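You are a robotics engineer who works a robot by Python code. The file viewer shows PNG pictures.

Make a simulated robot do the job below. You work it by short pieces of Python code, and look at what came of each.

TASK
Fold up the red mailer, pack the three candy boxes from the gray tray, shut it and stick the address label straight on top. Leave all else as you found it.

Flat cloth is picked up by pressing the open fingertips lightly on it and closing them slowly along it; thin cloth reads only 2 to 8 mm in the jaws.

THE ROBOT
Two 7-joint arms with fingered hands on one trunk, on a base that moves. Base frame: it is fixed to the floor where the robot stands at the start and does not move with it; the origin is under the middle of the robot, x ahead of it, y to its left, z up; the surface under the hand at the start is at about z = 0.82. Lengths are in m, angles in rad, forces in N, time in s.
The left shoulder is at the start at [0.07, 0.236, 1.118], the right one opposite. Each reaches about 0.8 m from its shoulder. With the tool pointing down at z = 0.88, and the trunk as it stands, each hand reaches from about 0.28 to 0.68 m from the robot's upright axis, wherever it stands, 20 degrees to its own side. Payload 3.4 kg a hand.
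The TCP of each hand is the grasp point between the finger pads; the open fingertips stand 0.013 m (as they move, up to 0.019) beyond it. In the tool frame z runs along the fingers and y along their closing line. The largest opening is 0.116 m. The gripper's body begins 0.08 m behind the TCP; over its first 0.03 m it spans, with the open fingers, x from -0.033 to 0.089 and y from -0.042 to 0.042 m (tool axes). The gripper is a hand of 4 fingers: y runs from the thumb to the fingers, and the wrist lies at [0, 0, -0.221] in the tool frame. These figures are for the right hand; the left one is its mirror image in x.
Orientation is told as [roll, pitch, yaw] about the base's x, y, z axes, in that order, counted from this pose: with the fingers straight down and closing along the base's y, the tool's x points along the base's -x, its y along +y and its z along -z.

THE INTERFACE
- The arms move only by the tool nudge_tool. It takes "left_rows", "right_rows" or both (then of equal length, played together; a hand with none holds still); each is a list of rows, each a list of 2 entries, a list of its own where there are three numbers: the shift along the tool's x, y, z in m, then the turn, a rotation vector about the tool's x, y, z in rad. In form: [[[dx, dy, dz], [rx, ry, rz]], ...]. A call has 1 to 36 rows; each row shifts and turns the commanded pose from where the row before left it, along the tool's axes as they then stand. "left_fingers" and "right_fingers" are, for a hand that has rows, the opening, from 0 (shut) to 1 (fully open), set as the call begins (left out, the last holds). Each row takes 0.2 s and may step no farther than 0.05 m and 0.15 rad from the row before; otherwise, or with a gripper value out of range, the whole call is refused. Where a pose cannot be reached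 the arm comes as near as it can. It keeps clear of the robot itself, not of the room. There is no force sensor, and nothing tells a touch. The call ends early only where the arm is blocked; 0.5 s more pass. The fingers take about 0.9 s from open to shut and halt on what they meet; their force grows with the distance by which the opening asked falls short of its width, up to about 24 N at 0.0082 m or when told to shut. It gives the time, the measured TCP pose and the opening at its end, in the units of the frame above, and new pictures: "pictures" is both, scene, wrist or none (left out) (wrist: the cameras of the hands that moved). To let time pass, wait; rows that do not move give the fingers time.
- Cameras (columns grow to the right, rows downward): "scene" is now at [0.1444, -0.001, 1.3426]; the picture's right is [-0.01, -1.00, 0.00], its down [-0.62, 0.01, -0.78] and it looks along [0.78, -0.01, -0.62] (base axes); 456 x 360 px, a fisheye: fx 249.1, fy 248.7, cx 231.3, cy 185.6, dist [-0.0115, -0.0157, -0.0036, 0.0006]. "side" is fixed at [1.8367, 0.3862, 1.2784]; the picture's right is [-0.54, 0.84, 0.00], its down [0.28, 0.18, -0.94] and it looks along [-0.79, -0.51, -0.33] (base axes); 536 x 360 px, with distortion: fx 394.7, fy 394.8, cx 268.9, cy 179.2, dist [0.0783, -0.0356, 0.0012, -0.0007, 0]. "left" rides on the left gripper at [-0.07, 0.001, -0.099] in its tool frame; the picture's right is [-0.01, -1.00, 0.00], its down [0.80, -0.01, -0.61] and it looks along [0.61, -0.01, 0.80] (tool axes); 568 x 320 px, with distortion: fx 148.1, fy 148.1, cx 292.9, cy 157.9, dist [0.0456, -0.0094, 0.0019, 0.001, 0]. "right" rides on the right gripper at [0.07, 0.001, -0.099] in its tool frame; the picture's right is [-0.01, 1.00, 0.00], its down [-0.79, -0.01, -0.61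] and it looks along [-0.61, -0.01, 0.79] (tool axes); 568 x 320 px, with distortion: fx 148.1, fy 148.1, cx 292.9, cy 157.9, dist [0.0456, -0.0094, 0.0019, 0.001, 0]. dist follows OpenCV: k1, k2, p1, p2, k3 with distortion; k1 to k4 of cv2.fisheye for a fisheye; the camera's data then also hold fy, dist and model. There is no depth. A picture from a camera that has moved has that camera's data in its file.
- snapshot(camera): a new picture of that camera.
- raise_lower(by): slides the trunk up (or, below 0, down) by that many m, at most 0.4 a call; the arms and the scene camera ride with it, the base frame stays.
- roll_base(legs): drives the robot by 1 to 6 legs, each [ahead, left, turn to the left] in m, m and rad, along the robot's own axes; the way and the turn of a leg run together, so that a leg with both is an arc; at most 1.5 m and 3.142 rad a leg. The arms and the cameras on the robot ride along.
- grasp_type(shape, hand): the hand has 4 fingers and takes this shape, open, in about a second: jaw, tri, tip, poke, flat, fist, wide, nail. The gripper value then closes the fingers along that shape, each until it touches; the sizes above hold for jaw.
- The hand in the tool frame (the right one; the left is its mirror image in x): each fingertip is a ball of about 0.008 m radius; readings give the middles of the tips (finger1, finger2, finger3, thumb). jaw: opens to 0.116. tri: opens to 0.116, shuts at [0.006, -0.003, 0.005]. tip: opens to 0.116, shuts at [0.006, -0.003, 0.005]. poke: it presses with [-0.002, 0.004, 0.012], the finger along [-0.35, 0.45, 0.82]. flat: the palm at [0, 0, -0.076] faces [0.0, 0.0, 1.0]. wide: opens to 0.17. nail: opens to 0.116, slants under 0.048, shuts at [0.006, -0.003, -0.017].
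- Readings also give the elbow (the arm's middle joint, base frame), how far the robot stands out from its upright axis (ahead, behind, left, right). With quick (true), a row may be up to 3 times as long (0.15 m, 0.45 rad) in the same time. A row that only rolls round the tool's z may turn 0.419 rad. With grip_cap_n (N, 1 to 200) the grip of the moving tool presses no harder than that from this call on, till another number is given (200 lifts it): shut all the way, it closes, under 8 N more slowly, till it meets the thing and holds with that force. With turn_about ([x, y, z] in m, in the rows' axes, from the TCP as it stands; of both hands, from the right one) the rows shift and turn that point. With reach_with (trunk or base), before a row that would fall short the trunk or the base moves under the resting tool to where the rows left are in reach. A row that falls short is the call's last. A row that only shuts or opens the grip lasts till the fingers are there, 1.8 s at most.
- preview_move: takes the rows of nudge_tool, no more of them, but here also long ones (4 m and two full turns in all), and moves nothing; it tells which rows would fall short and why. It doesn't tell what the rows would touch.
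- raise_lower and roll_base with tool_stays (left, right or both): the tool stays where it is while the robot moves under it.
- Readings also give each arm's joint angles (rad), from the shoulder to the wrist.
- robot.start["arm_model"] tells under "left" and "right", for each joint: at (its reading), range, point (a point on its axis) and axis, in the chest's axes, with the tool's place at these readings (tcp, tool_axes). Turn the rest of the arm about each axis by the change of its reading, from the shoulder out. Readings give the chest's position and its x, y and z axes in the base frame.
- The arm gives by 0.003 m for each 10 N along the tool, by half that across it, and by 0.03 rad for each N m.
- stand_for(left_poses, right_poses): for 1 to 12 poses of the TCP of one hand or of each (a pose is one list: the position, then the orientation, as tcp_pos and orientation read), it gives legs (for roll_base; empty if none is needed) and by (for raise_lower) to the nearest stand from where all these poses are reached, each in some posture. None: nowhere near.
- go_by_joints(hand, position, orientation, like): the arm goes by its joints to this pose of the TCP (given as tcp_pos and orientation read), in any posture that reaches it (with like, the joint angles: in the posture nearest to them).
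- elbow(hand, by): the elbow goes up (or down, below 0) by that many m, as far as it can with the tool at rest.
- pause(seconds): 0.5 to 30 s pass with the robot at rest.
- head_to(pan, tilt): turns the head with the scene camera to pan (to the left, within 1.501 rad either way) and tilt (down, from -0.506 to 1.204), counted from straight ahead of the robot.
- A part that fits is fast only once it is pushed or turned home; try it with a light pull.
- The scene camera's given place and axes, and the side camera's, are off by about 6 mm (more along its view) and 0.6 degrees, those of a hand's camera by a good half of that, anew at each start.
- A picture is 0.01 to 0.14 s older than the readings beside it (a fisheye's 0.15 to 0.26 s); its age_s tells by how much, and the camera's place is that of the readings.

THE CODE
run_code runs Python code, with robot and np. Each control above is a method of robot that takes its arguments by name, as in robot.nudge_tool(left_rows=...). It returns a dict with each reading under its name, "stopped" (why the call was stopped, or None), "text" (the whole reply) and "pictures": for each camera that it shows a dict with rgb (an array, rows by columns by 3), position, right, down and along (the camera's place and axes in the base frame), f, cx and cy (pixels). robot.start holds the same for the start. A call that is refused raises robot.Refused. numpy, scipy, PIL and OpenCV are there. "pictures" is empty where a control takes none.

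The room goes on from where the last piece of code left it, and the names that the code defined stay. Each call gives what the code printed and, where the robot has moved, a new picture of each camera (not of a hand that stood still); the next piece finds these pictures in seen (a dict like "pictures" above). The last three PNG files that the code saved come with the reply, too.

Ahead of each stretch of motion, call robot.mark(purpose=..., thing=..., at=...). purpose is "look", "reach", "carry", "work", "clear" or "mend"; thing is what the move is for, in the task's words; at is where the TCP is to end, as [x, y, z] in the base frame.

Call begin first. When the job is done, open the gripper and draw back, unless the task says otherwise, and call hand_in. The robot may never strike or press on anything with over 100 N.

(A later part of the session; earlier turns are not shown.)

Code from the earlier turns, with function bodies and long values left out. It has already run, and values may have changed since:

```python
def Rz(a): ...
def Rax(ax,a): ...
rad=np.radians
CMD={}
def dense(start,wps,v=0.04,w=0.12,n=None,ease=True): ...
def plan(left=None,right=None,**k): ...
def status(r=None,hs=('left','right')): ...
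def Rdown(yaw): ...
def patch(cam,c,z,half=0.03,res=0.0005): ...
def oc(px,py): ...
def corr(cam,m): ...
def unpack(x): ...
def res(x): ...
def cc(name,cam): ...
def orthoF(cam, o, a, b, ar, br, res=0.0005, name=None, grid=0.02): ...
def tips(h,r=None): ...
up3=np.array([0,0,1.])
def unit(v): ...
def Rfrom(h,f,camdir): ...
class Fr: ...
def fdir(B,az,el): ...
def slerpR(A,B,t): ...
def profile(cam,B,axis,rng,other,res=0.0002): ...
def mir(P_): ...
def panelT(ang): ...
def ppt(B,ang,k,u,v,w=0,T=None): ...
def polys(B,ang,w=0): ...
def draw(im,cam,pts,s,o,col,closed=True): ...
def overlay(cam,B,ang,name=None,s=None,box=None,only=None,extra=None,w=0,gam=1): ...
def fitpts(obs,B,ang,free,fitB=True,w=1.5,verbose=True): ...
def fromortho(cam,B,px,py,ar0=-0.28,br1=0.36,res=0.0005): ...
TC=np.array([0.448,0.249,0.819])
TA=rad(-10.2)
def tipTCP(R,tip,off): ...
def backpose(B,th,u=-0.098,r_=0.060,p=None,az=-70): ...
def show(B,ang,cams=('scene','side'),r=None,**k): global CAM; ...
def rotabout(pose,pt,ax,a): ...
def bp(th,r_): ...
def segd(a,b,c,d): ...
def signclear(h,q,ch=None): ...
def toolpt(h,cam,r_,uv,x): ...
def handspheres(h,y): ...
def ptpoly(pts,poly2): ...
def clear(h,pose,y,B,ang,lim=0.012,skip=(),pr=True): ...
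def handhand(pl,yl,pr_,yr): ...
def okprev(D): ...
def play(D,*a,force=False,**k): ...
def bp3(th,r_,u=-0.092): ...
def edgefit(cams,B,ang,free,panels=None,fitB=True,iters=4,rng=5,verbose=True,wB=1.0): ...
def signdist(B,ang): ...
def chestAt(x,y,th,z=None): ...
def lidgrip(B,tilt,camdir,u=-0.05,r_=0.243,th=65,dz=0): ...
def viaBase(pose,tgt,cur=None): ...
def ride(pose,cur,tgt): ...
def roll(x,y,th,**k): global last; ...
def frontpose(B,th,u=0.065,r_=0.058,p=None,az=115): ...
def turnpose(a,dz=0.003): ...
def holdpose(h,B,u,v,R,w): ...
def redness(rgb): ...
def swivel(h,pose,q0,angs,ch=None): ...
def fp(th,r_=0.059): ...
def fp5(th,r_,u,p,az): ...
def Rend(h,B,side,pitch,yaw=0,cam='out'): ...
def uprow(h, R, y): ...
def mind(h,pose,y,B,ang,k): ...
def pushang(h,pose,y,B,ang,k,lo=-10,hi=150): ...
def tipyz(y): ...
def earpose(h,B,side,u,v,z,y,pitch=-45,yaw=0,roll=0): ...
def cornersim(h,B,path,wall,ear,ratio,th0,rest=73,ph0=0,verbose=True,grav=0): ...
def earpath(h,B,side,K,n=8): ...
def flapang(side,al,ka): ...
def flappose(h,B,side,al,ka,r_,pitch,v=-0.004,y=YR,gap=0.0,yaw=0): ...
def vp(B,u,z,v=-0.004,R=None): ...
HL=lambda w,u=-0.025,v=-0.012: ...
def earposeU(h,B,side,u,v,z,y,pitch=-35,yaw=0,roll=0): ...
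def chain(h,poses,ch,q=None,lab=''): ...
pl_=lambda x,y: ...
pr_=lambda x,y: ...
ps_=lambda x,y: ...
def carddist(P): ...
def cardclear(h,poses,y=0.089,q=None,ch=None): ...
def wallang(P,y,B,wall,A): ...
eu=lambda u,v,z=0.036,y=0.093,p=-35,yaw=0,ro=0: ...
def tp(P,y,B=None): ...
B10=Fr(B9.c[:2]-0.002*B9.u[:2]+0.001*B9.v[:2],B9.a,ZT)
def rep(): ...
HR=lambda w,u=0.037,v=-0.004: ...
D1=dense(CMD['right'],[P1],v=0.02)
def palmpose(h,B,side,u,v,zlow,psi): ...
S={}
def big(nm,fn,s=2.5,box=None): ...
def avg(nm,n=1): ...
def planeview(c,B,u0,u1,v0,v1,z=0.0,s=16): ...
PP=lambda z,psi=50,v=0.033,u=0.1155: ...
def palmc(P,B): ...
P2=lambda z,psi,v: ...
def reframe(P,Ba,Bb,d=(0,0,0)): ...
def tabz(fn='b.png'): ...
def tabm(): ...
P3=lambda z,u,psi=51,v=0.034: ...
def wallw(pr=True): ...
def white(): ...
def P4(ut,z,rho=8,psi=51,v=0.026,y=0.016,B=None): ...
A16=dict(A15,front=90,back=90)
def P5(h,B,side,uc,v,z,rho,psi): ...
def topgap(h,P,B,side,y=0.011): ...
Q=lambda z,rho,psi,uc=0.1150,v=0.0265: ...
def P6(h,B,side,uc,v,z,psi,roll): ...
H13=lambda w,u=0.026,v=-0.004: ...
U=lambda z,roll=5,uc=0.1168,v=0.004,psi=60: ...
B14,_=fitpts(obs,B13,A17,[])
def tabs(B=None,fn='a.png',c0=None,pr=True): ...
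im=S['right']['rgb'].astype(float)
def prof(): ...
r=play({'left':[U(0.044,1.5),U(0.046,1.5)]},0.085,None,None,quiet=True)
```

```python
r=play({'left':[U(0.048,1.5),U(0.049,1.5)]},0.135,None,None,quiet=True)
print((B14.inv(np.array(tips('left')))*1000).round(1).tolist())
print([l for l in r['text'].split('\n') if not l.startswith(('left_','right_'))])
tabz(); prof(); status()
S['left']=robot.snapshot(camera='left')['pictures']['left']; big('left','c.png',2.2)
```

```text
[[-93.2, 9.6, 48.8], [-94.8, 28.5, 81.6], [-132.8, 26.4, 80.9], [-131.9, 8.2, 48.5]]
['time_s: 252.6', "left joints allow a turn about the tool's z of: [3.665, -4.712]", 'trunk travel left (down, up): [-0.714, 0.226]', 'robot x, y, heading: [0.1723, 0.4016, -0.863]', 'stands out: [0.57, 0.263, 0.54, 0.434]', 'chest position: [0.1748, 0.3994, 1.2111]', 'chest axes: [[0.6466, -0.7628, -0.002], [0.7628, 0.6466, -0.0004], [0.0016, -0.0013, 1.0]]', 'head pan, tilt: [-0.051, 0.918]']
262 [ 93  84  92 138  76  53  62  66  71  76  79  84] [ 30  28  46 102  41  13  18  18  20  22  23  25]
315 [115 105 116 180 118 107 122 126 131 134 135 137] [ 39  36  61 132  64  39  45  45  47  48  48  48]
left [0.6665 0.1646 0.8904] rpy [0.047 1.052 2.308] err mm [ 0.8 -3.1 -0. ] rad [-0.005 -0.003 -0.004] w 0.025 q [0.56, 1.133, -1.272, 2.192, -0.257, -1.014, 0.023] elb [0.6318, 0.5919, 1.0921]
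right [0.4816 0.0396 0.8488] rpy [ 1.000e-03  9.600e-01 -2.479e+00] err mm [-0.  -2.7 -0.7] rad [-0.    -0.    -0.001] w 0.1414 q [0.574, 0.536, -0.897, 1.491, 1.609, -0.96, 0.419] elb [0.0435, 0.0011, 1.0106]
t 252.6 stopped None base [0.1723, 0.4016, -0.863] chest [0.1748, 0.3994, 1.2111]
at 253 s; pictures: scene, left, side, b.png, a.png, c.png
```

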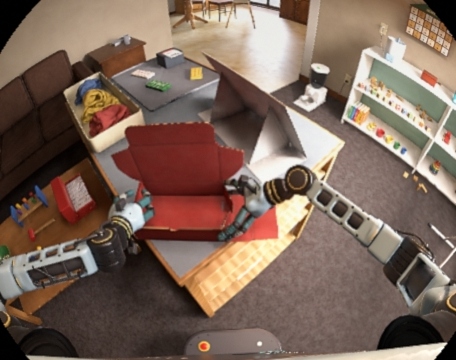

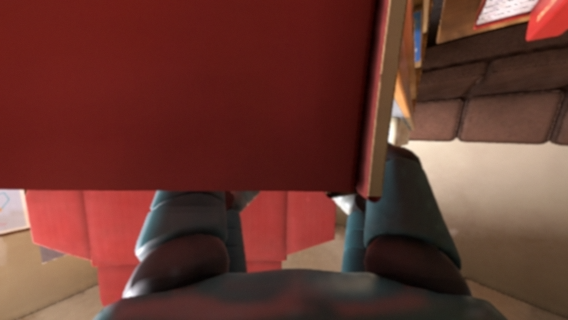

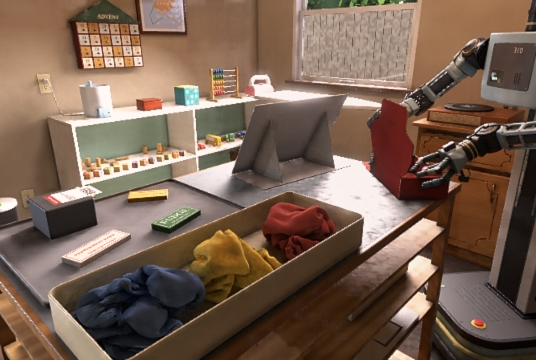

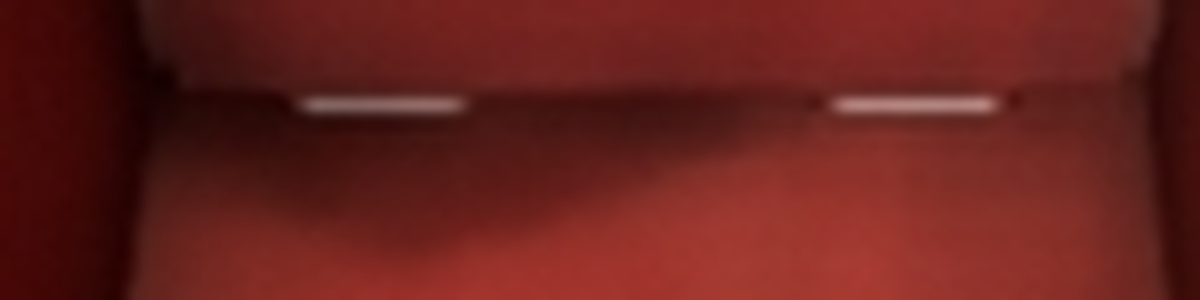

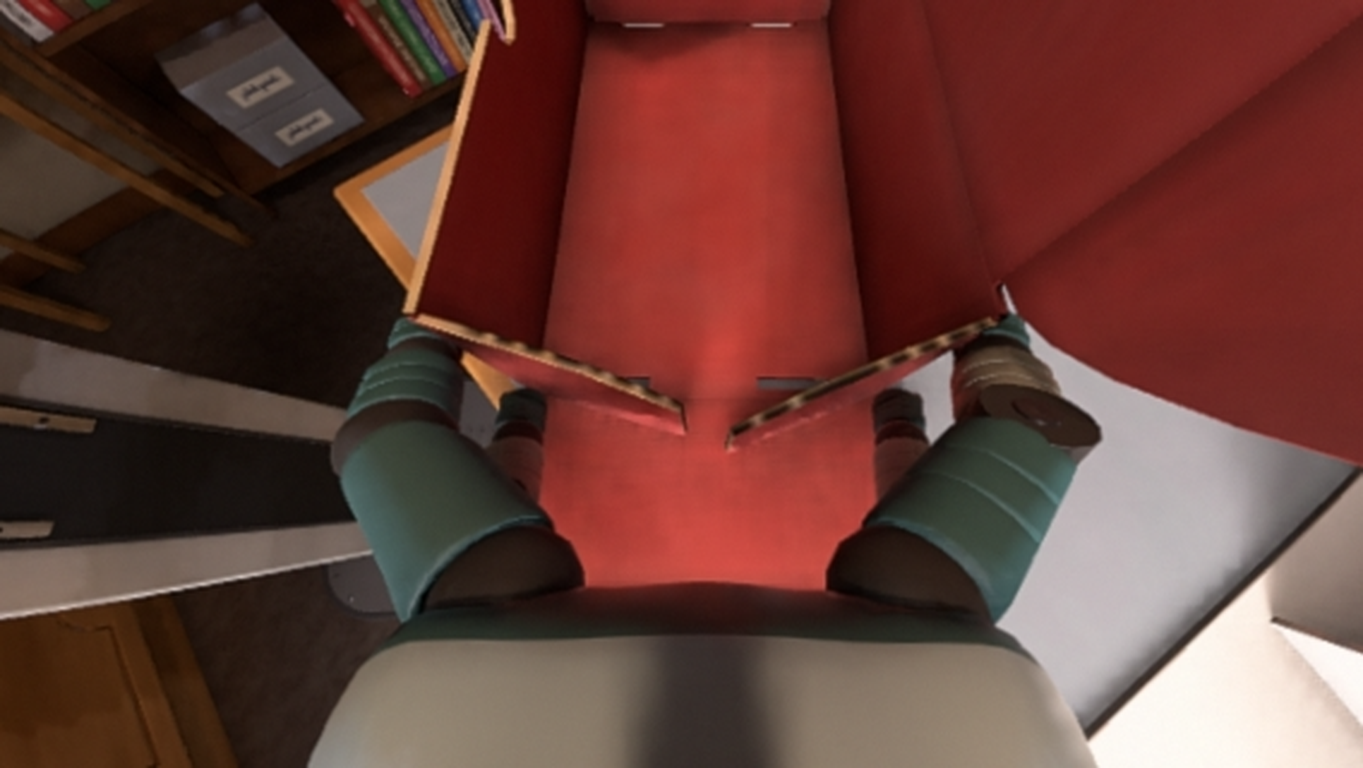

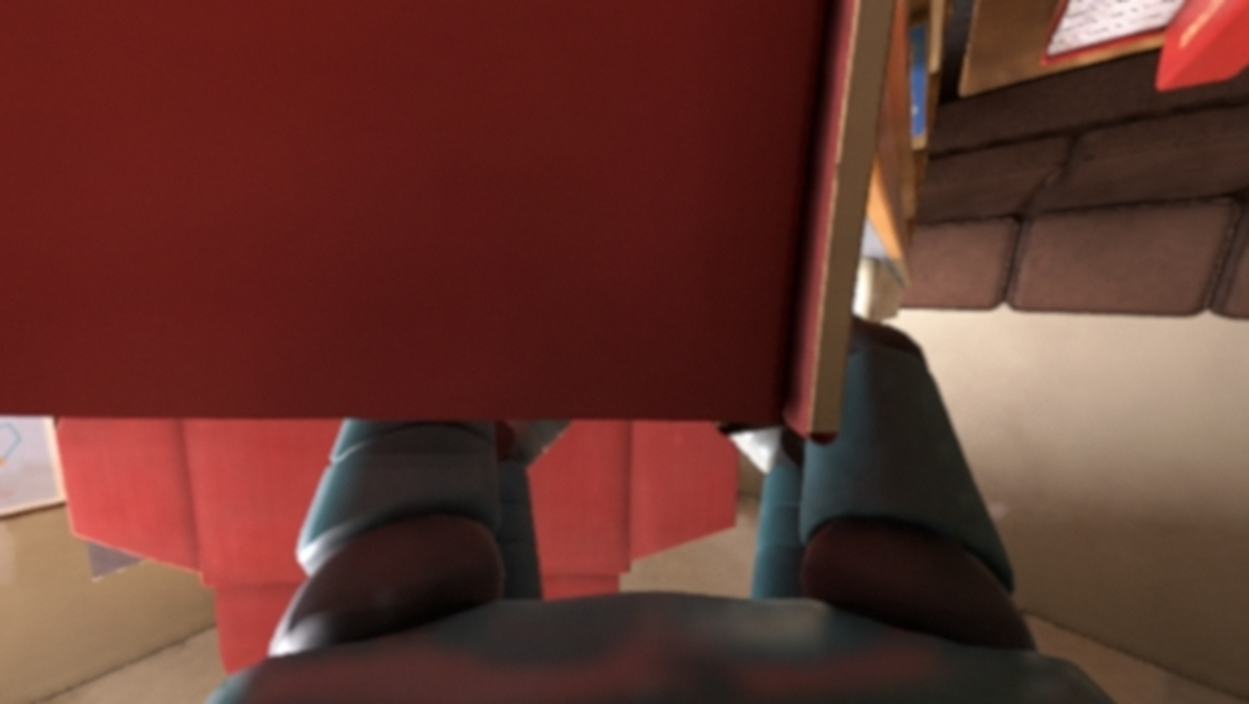

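```python
cR2=cc('right',S['right']); big('right','a.png',5,(150,0,440,200))
obs=[(cR2,'floor',(112.5,23,1.5),(316,159.7)),(cR2,'floor',(-110.5,-38,2.5),(268,10)),(cR2,'floor',(-110.5,38,2.5),(321.3,10)),
     (cR2,'floor',(-108,-70,1.5),(244.5,12)),(cR2,'floor',(-108,70,1.5),(344.5,12))]
B15,_=fitpts(obs,B14,A16,[]); print(B14.inv(B15.c)*1000)
def edge_u(B,v):
    # u where the table's near edge crosses
    f=lambda u:((B.p(u,v,0)-TC)@Rz(TA))[0]
    return f(0)/(f(0)-f(1))
for v in (-0.07,-0.035,0,0.02,0.04,0.07): print(v,round(edge_u(B15,v)*1000),round(edge_u(B10,v)*1000))
A19=dict(front=90,back=90,eFL=90,eBL=90,oL=90,sL=90,iL=90,eFR=75,eBR=72)
show(B15,A19,('scene','side'),r={'pictures':{}})
```

```text
c [0.5712 0.1082 0.8235] a -142.53 {} res [[-0.0, 1.0], [-0.3, -0.2], [0.0, -0.6], [0.7, -0.2], [-0.4, -0.8]]
[-3.16036     0.18576668  0.        ]
-0.07 140 113
-0.035 179 160
0 217 208
0.02 239 235
0.04 261 262
0.07 294 303
a.png box (95, 104, 294, 255) s 6.623
b.png box (345, 82, 464, 215) s 7.519
at 253 s; pictures: a.png, b.png
```

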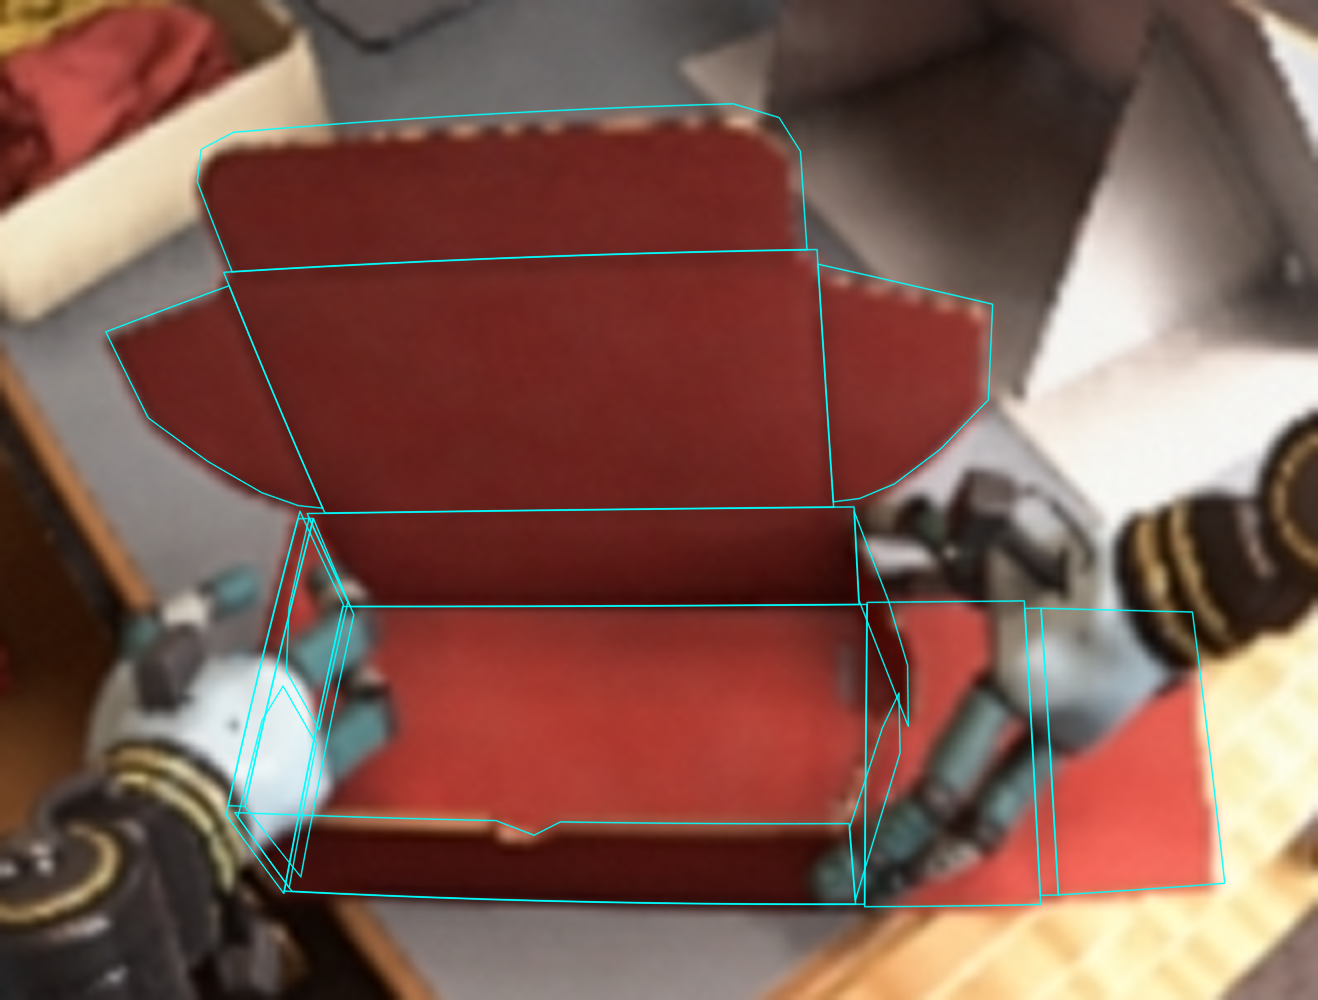

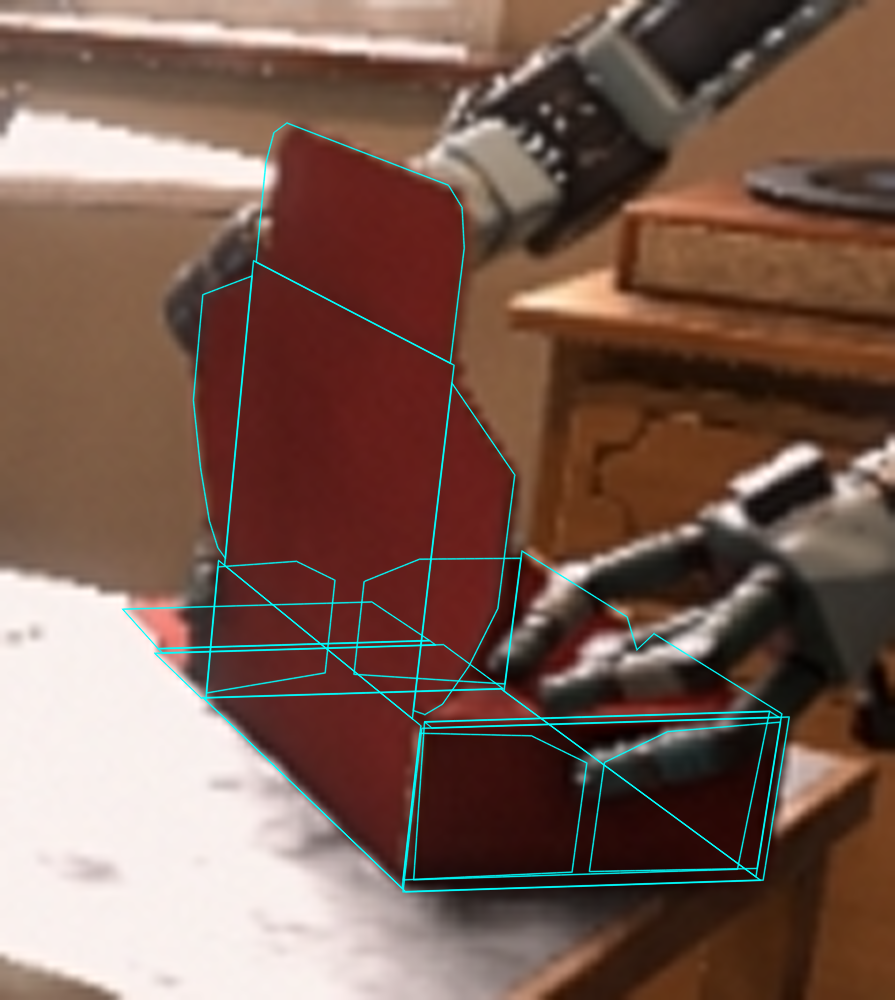

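```python
B=B15; VR=-0.018
RVL=Rfrom('left',-up3,-B.v)
HLf=lambda w,u=-0.040,v=-0.004,B=B15:(B.p(u,v,w+0.011),Rfrom('left',-up3,-B.v))
wl=[P6('left',B,-1,0.115,0.004,0.086,55,1), (B.p(-0.085,0.0,0.112),Rax(B.u,rad(30))@RVL), HLf(0.075,-0.047), HLf(0.012)]
seq=[(0,0,.056,-24,.005),(12,8,.055,-25,0),(30,20,.054,-29,0),(45,29,.051,-35,0),(64,34,.055,-52,0),(76,41,.053,-61,0),(86,50,.051,-71,0),(89,66,.049,-81,0),(89.5,82,.047,-88,0),(89.5,96,.046,-90,0),(89.5,115,.045,-90,0),(89.5,134,.044,-90,0)]
def FP(s,B=B15,v=VR): return flappose('right',B,1,s[0],s[1],s[2],s[3],v=v,y=0.034,gap=s[4])
A20=dict(A19,front=86,back=86,eFR=72,eBR=70)
for s in seq:
    P=FP(s); A=dict(A20,**flapang(1,s[0],s[1])); print(s,(B.inv(P[0])*1000).round(0),handhand(HLf(0),0.028,P,0.034),end=''); clear('right',P,0.034,B,A,lim=0.012,skip=('iR',))
F0=FP(seq[0]); Rg15=Rz(B.a-B10.a)@D1[-1][1]
wr=[(B.p(0.150,-0.004,0.036),Rg15),(B.p(0.215,-0.02,0.062),slerpR(Rg15,F0[1],0.35)),(B.p(0.29,-0.035,0.035),slerpR(Rg15,F0[1],0.8)),(F0[0]+B.u*0.034-B.v*0.006+up3*0.004,F0[1]),F0]
D=plan(left=wl,right=wr,v=0.036,w=0.125)
print(len(D['left']))
for i,(Pl,Pr) in enumerate(zip(D['left'],D['right'])):
    o=clear('left',Pl,0.02 if i<3 else 0.028,B,A20,lim=0.006,pr=False); o2=clear('right',Pr,0.09 if i<3 else (0.07 if i<6 else 0.034),B,A20,lim=0.008,pr=False)
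    print(i,(B.inv(Pl[0])*1000).round(0),(B.inv(Pr[0])*1000).round(0),o,o2)
Dall=D['right']+dense(F0,[FP(s) for s in seq[1:]],v=0.02,w=0.12)
print(cardclear('right',Dall,0.05))
print(okprev({'right':Dall[:36]}),len(Dall),okprev(D))
```

```text
(0, 0, 0.056, -24, 0.005) [268. -18. -66.] (0.237, 'distb+', 'tipb+')   right table: tipb+ 11
(12, 8, 0.055, -25, 0) [268. -18. -12.] (0.223, 'distb+', 'tipb+')   right 
(30, 20, 0.054, -29, 0) [246. -18.  44.] (0.198, 'distb+', 'tipb+')   right 
(45, 29, 0.051, -35, 0) [217. -18.  74.] (0.171, 'distb+', 'tipb+')   right 
(64, 34, 0.055, -52, 0) [181. -18. 105.] (0.138, 'proxb+', 'tipb+')   right 
(76, 41, 0.053, -61, 0) [151. -18. 110.] (0.109, 'proxc+', 'tipc+')   right 
(86, 50, 0.051, -71, 0) [125. -18. 108.] (0.08, 'palm', 'distb+')   right 
(89, 66, 0.049, -81, 0) [110. -18. 101.] (0.057, 'palm', 'distb+')   right 
(89.5, 82, 0.047, -88, 0) [104. -18.  91.] (0.041, 'palm', 'distb+')   right 
(89.5, 96, 0.046, -90, 0) [102. -18.  81.] (0.036, 'palm', 'distb+')   right eFR: tipc- 5 | oR: tipb- 9, tipc- 9 | sR: tipb- 9, tipc- 9
(89.5, 115, 0.045, -90, 0) [103. -18.  65.] (0.037, 'palm', 'distb+')   right eBR: tipb- 3, distb- 8 | eFR: tipc- -1, distc- 2, tipb- 4, distb- 9 | oR: tipb- 8, tipc- 8, distb- 10, distc- 10 | sR: tipb- 9, tipc- 9, distb- 10, distc- 10
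(89.5, 134, 0.044, -90, 0) [109. -18.  50.] (0.036, 'proxb+', 'distb+')   right eBR: tipb- 1, distb- 2 | eFR: tipb- 3, tipc- 5, distb- 5, distc- 7
16
0 [-113.   11.   83.] [131.  -3.  31.] {('oL', 'tipc-'): 4.2, ('sL', 'tipc-'): 4.3} {('back', 'tipc+'): 7.4, ('eBR', 'tipc+'): 7.4}
1 [-115.   12.  103.] [158.  -5.  39.] {} {}
2 [-113.   11.  107.] [175.  -9.  47.] {} {}
3 [-107.    9.  109.] [189. -13.  54.] {} {}
4 [-100.    6.  111.] [201. -17.  60.] {} {}
5 [-92.   2. 112.] [214. -20.  62.] {} {('iR', 'tipb-'): 7.1}
6 [-85.  -0. 112.] [229. -24.  61.] {} {}
7 [-78.  -2. 111.] [245. -28.  59.] {} {}
8 [-71.  -3. 109.] [260. -33.  55.] {} {}
9 [-64.  -3. 105.] [274. -36.  49.] {} {}
10 [-57.  -4. 100.] [285. -37.  42.] {} {}
11 [-51.  -4.  93.] [291. -34.  32.] {} {}
12 [-47.  -4.  86.] [297. -29.  -7.] {} {}
13 [-44.  -4.  68.] [301. -25. -51.] {} {}
14 [-41.  -4.  39.] [291. -22. -65.] {} {}
15 [-40.  -4.  23.] [268. -18. -66.] {} {('iR', 'distc+'): 5.0, ('iR', 'distb+'): 5.0}
[111, 114, 119, 125, 131, 138, 144, 146, 151, 156, 162, 167, 177, 181, 178, 167, 166, 166, 168, 168, 162, 156, 150, 145, 138, 121, 108, 104, 111, 126, 141, 153, 159, 158, 157]
True 35 True
at 253 s; pictures: scene, side
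```

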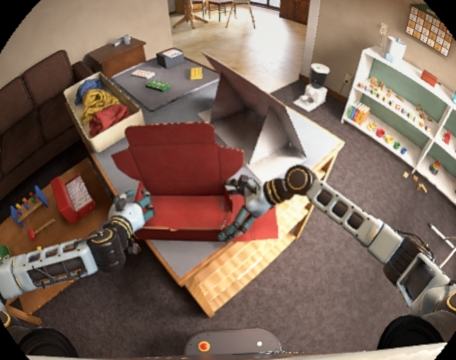

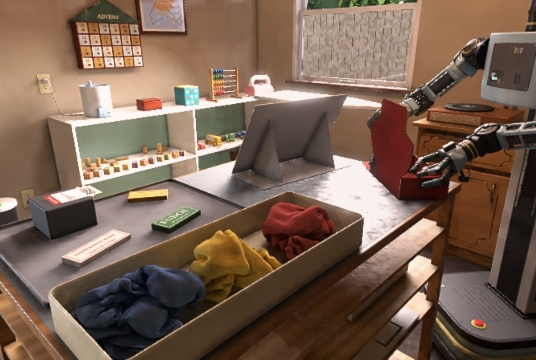

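```python
robot.mark(purpose='reach',thing='red mailer right side flap',at=F0[0].round(3).tolist())
r=play({h:D[h][:2] for h in D},0.14,0.96,None,grip_cap_n=200,quiet=True)
Dl=D['left'][2:-1]+[HLf(0.008),HLf(-0.003),HLf(-0.009)]; Dr=D['right'][2:-1]+[(F0[0]+B.u*0.012,F0[1]),(F0[0]+B.u*0.003,F0[1]),F0]
r=play({'left':Dl,'right':Dr},0.235,0.306,'both')
for k in ('left','right'): S[k]=r['pictures'][k]
big('left','a.png',2.4); big('right','b.png',2.4)
```

```text
left [0.6007 0.1323 0.8345] rpy [-0.012  0.003  2.22 ] err mm [ 0.2 -3.4  9. ] rad [ 0.005 -0.011 -0.005] w 0.0369 q [0.986, 0.616, -1.274, 1.574, 1.093, -1.517, -0.723] elb [0.6339, 0.4356, 1.0829]
right [ 0.3478 -0.0427  0.7575] rpy [ 1.153 -0.008 -0.919] err mm [ 0.3 -2.2 -0. ] rad [-0.006 -0.006 -0.002] w 0.051 q [0.34, 0.55, -0.555, 0.998, 1.951, -1.267, -1.922] elb [0.0087, 0.0345, 0.9871]
t 258.2 stopped None base [0.1724, 0.4016, -0.863] chest [0.1723, 0.4024, 1.2121]
at 258 s; pictures: scene, right, left, side, a.png, b.png
```

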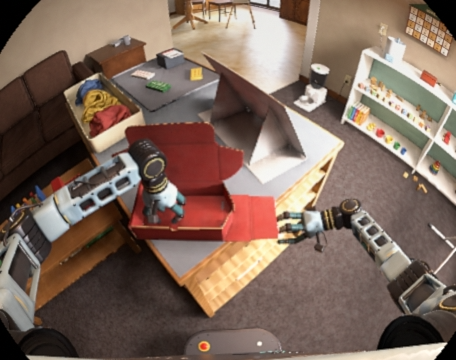

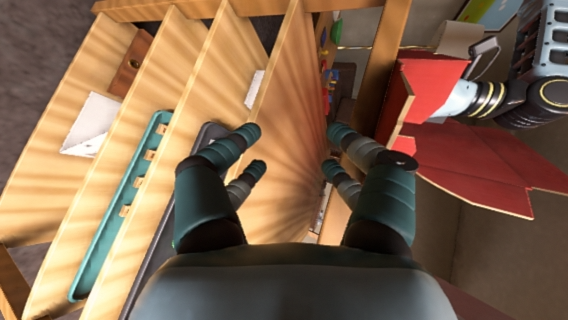

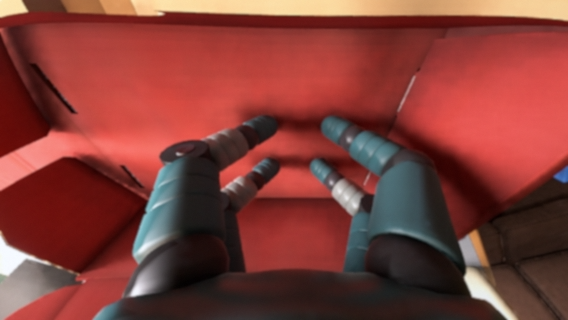

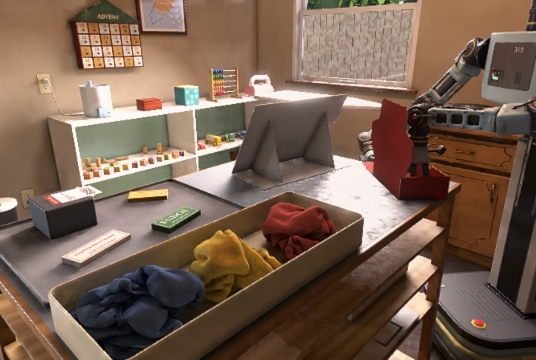

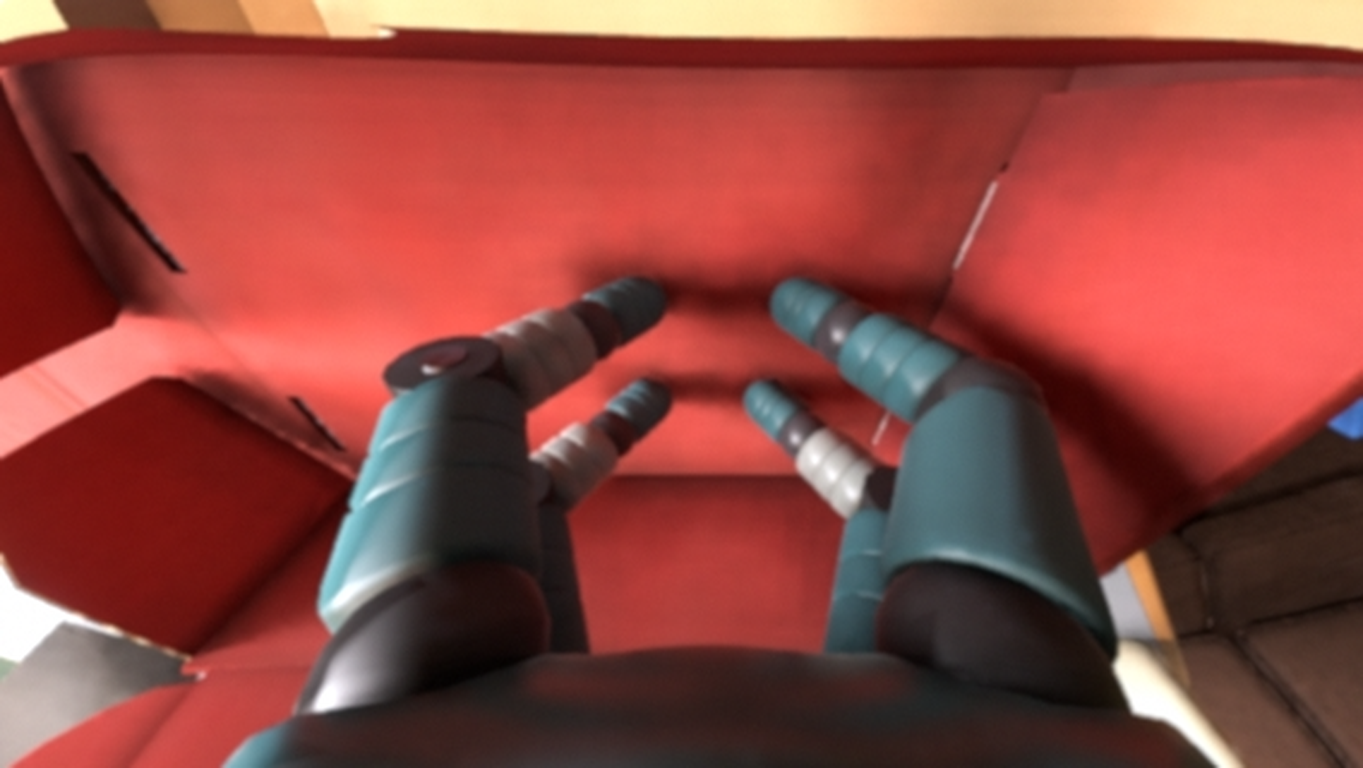

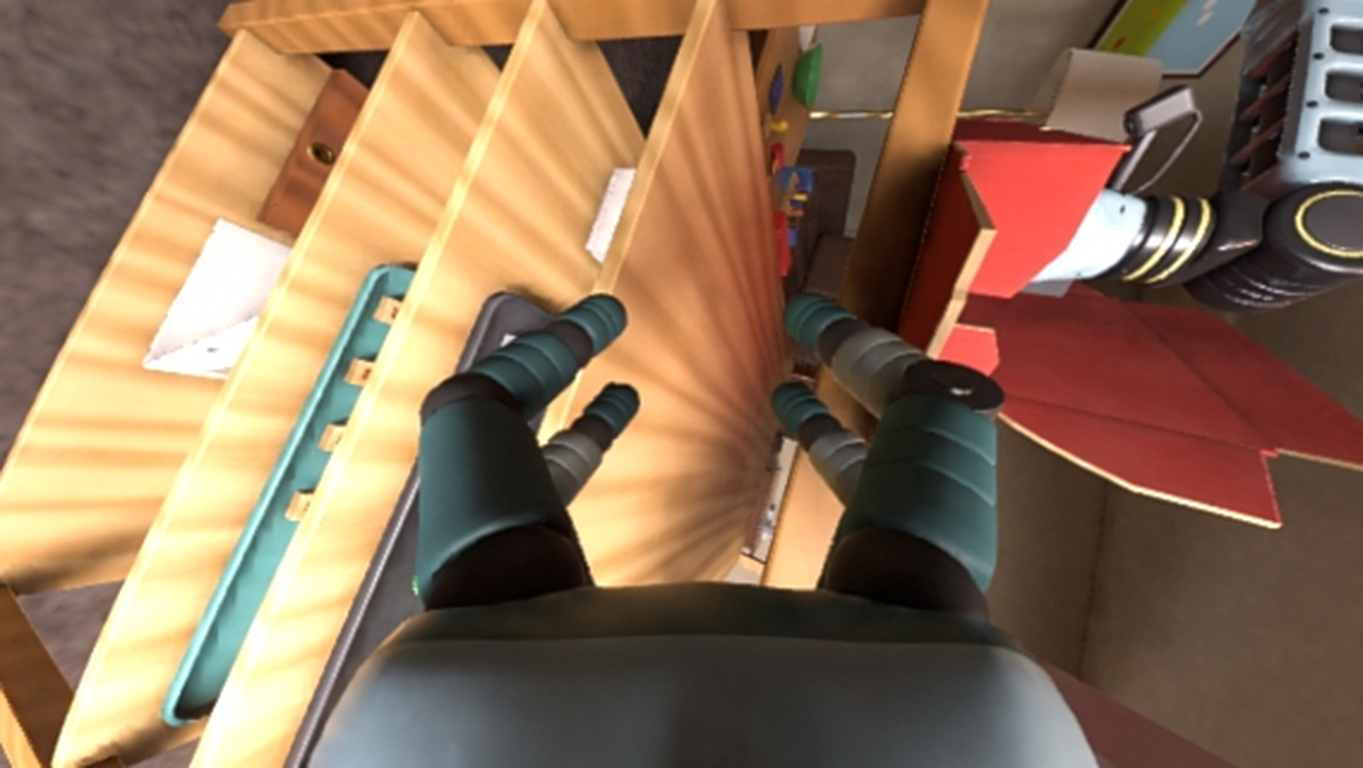

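```python
cL=cc('left',S['left'])
obs=[(cL,'floor',(112.5,-53,1.5),(33.5,63.8)),(cL,'floor',(112.5,-23,1.5),(75.4,113)),(cL,'floor',(112.5,23,1.5),(122.5,165.5)),(cL,'floor',(112.5,53,1.5),(142,187)),(cL,'floor',(-111,-38,2),(407,93.5))]
Bt,_=fitpts(obs,B15,A19,[]); print(B15.inv(Bt.c)*1000)
robot.mark(purpose='work',thing='red mailer right side flap',at=FP(seq[6])[0].round(3).tolist())
Dk=dense(CMD['right'],[FP(s) for s in seq[1:7]],v=0.024,w=0.12); print(len(Dk))
r=play({'right':Dk},None,None,'both')
S['right']=r['pictures']['right']; S['left']=robot.snapshot(camera='left')['pictures']['left']
show(B15,dict(A19,eFR=88,eBR=88,**flapang(1,86,50)),('scene','right','left'),r={'pictures':dict(r['pictures'],left=S['left'])})
```

```text
c [0.5699 0.1092 0.8235] a -142.48 {} res [[1.7, -1.3], [2.0, -1.1], [0.7, -3.0], [1.8, -1.8], [-5.6, -1.9]]
[ 0.41596864 -1.52969364  0.        ]
13
right [0.4607 0.0462 0.932 ] rpy [ 0.336 -0.002 -0.917] err mm [-0.6 -0.5  0.2] rad [ 0.001 -0.005 -0.   ] w 0.051 q [0.932, 0.433, -1.026, 1.728, 1.166, -1.559, -0.449] elb [0.1096, -0.0268, 1.0647]
t 262.1 stopped None base [0.1723, 0.4016, -0.863] chest [0.1726, 0.4014, 1.2105]
a.png box (95, 104, 258, 254) s 6.667
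b.png box (246, 38, 568, 320) s 3.546
c.png box (0, 0, 506, 320) s 2.964
at 262 s; pictures: scene, right, side, a.png, b.png, c.png
```

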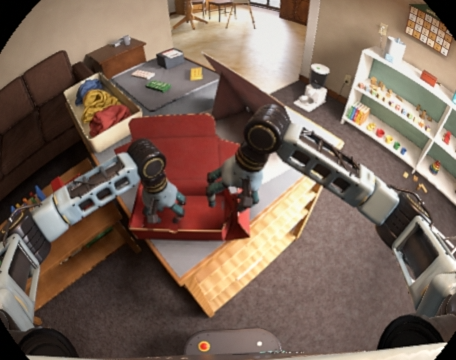

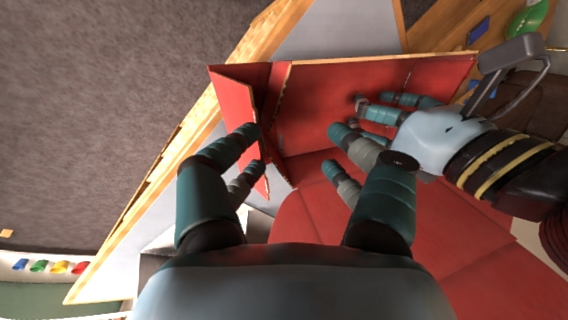

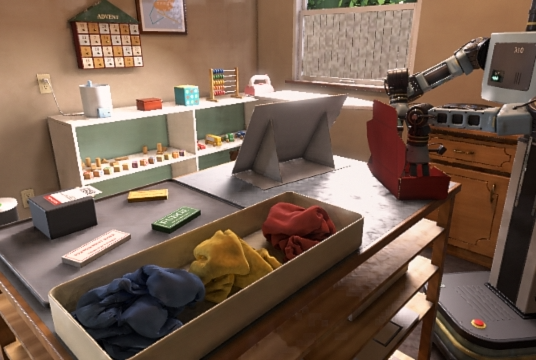

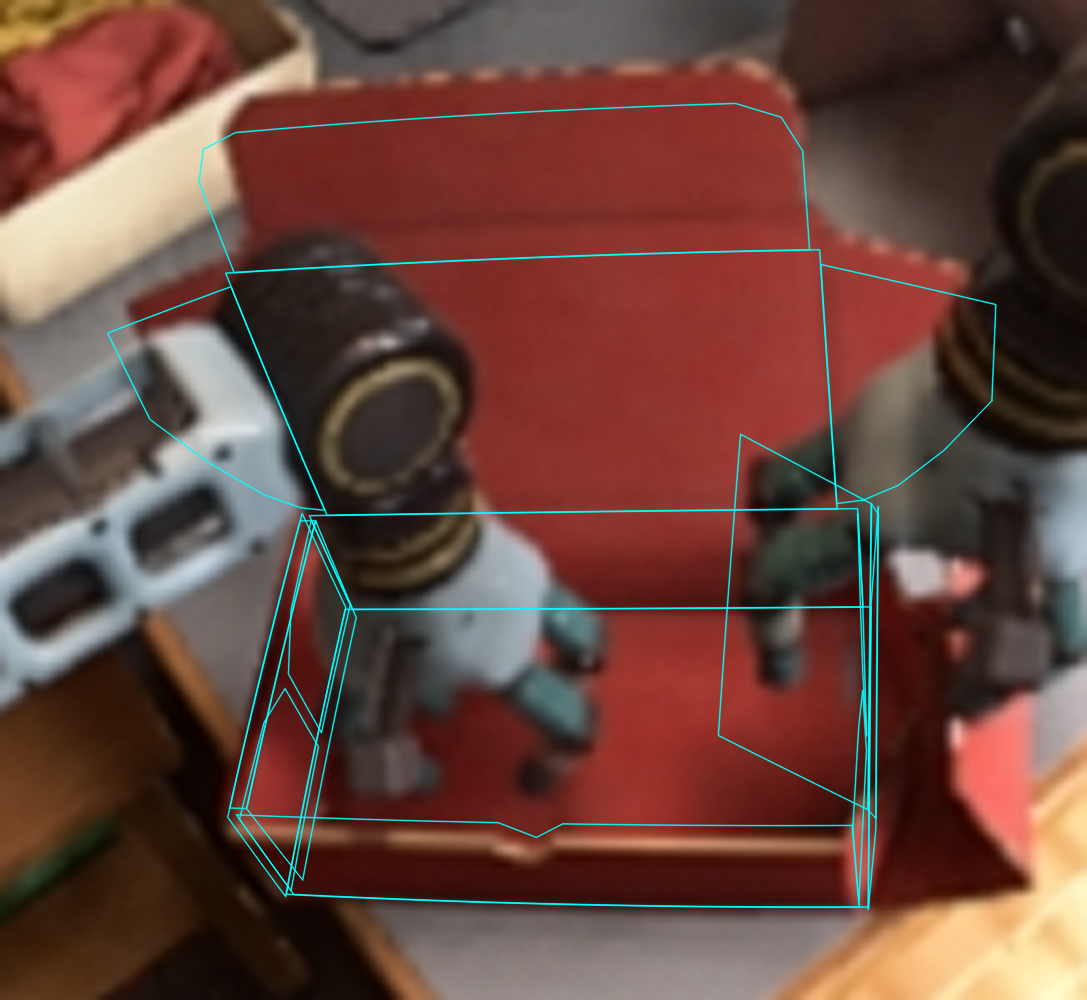

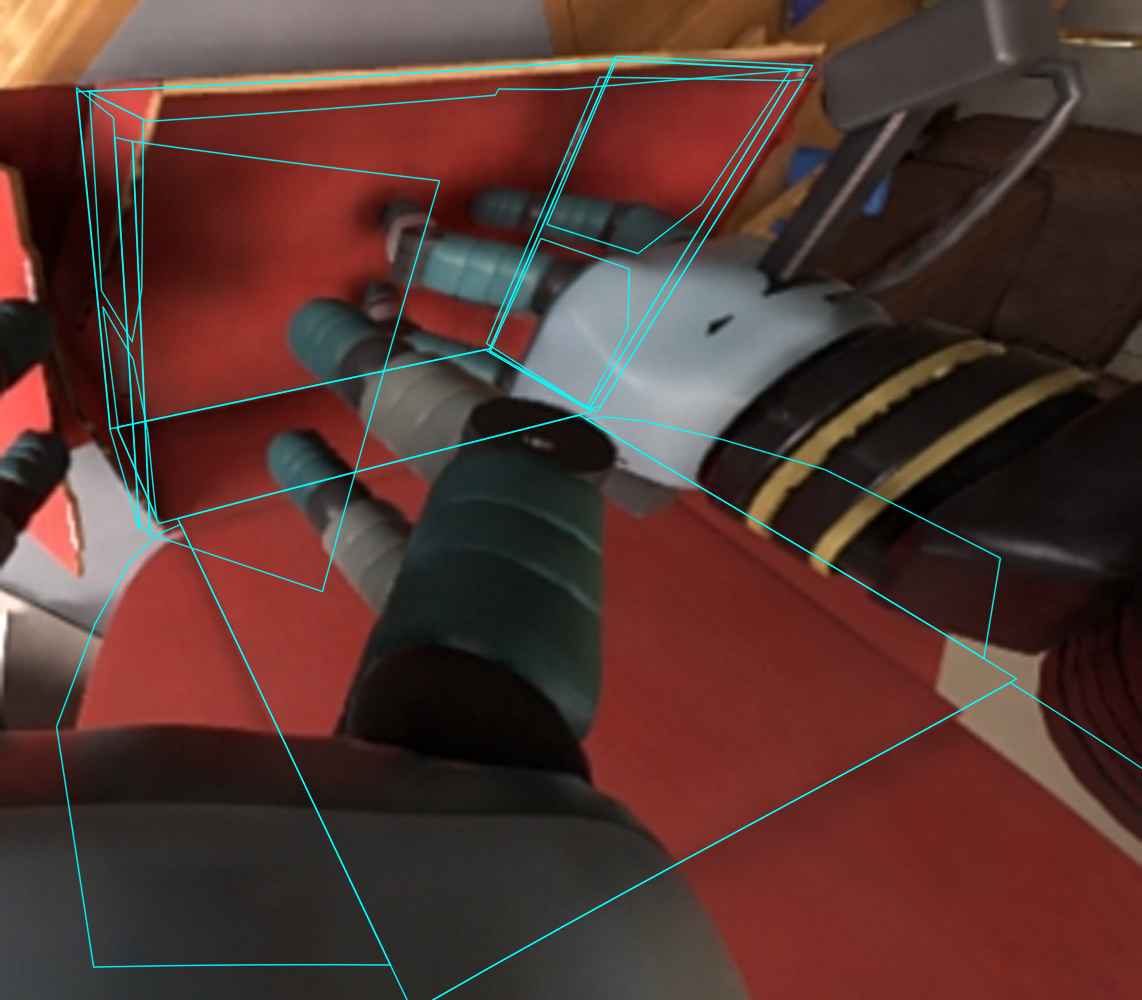

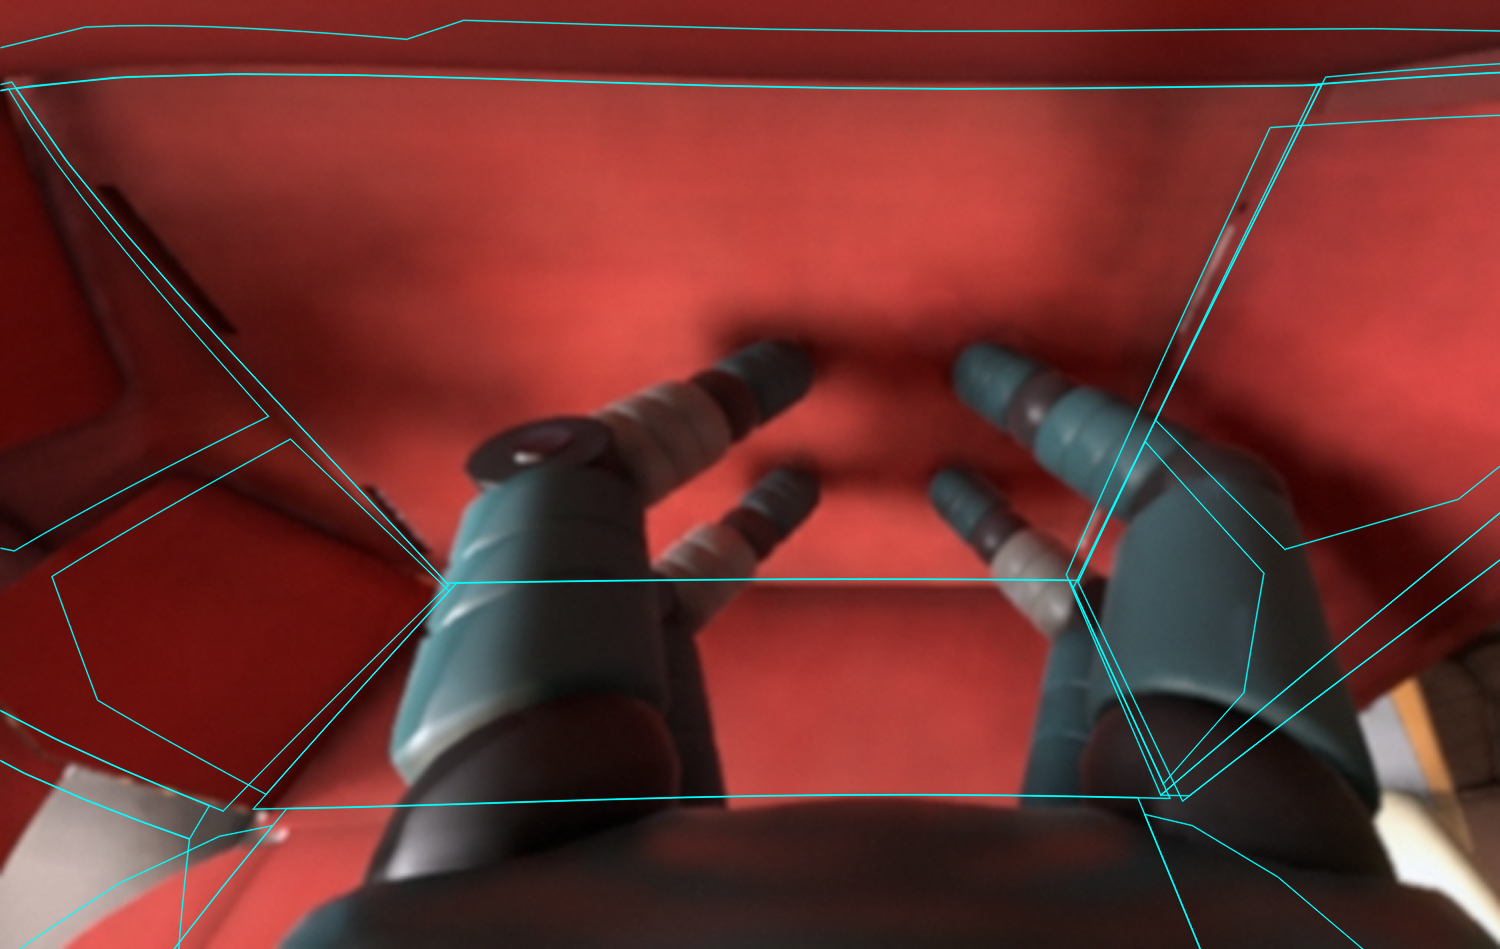

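```python
cRr=cc('right',S['right']); big('right','a.png',7,(180,40,330,220)); cS=CAM['scene']; S['scene']=r['pictures']['scene']; big('scene','b.png',12,(200,180,270,250))
obs=[(cRr,'oR',(187.5,-72.5,0),(208,65.5)),(cRr,'iR',(261,-65.5,0),(250.5,85.5)),(cRr,'iR',(261,65.5,0),(268.5,200)),(cRr,'front',(115.6,-140,0),(291,62.5))]
A0=dict(A19,oR=40,sR=35,iR=35,front=84,back=83)
_,A21=fitpts(obs,B15,A0,['oR','sR','iR','front'],fitB=False)
print((B15.inv(np.array(tips('right')))*1000).round(1))
```

```text
c [0.5712 0.1082 0.8235] a -142.53 {'oR': np.float64(26.6), 'sR': np.float64(-157.2), 'iR': np.float64(243.7), 'front': np.float64(84.7)} res [[-0.5, 2.3], [-0.4, 1.8], [0.7, -1.0], [-4.2, 0.2]]
[[ 92.3 -36.8 116.2]
 [ 92.    1.5 115.6]
 [155.5   1.2  92.2]
 [155.3 -36.7  92. ]]
at 262 s; pictures: a.png, b.png
```

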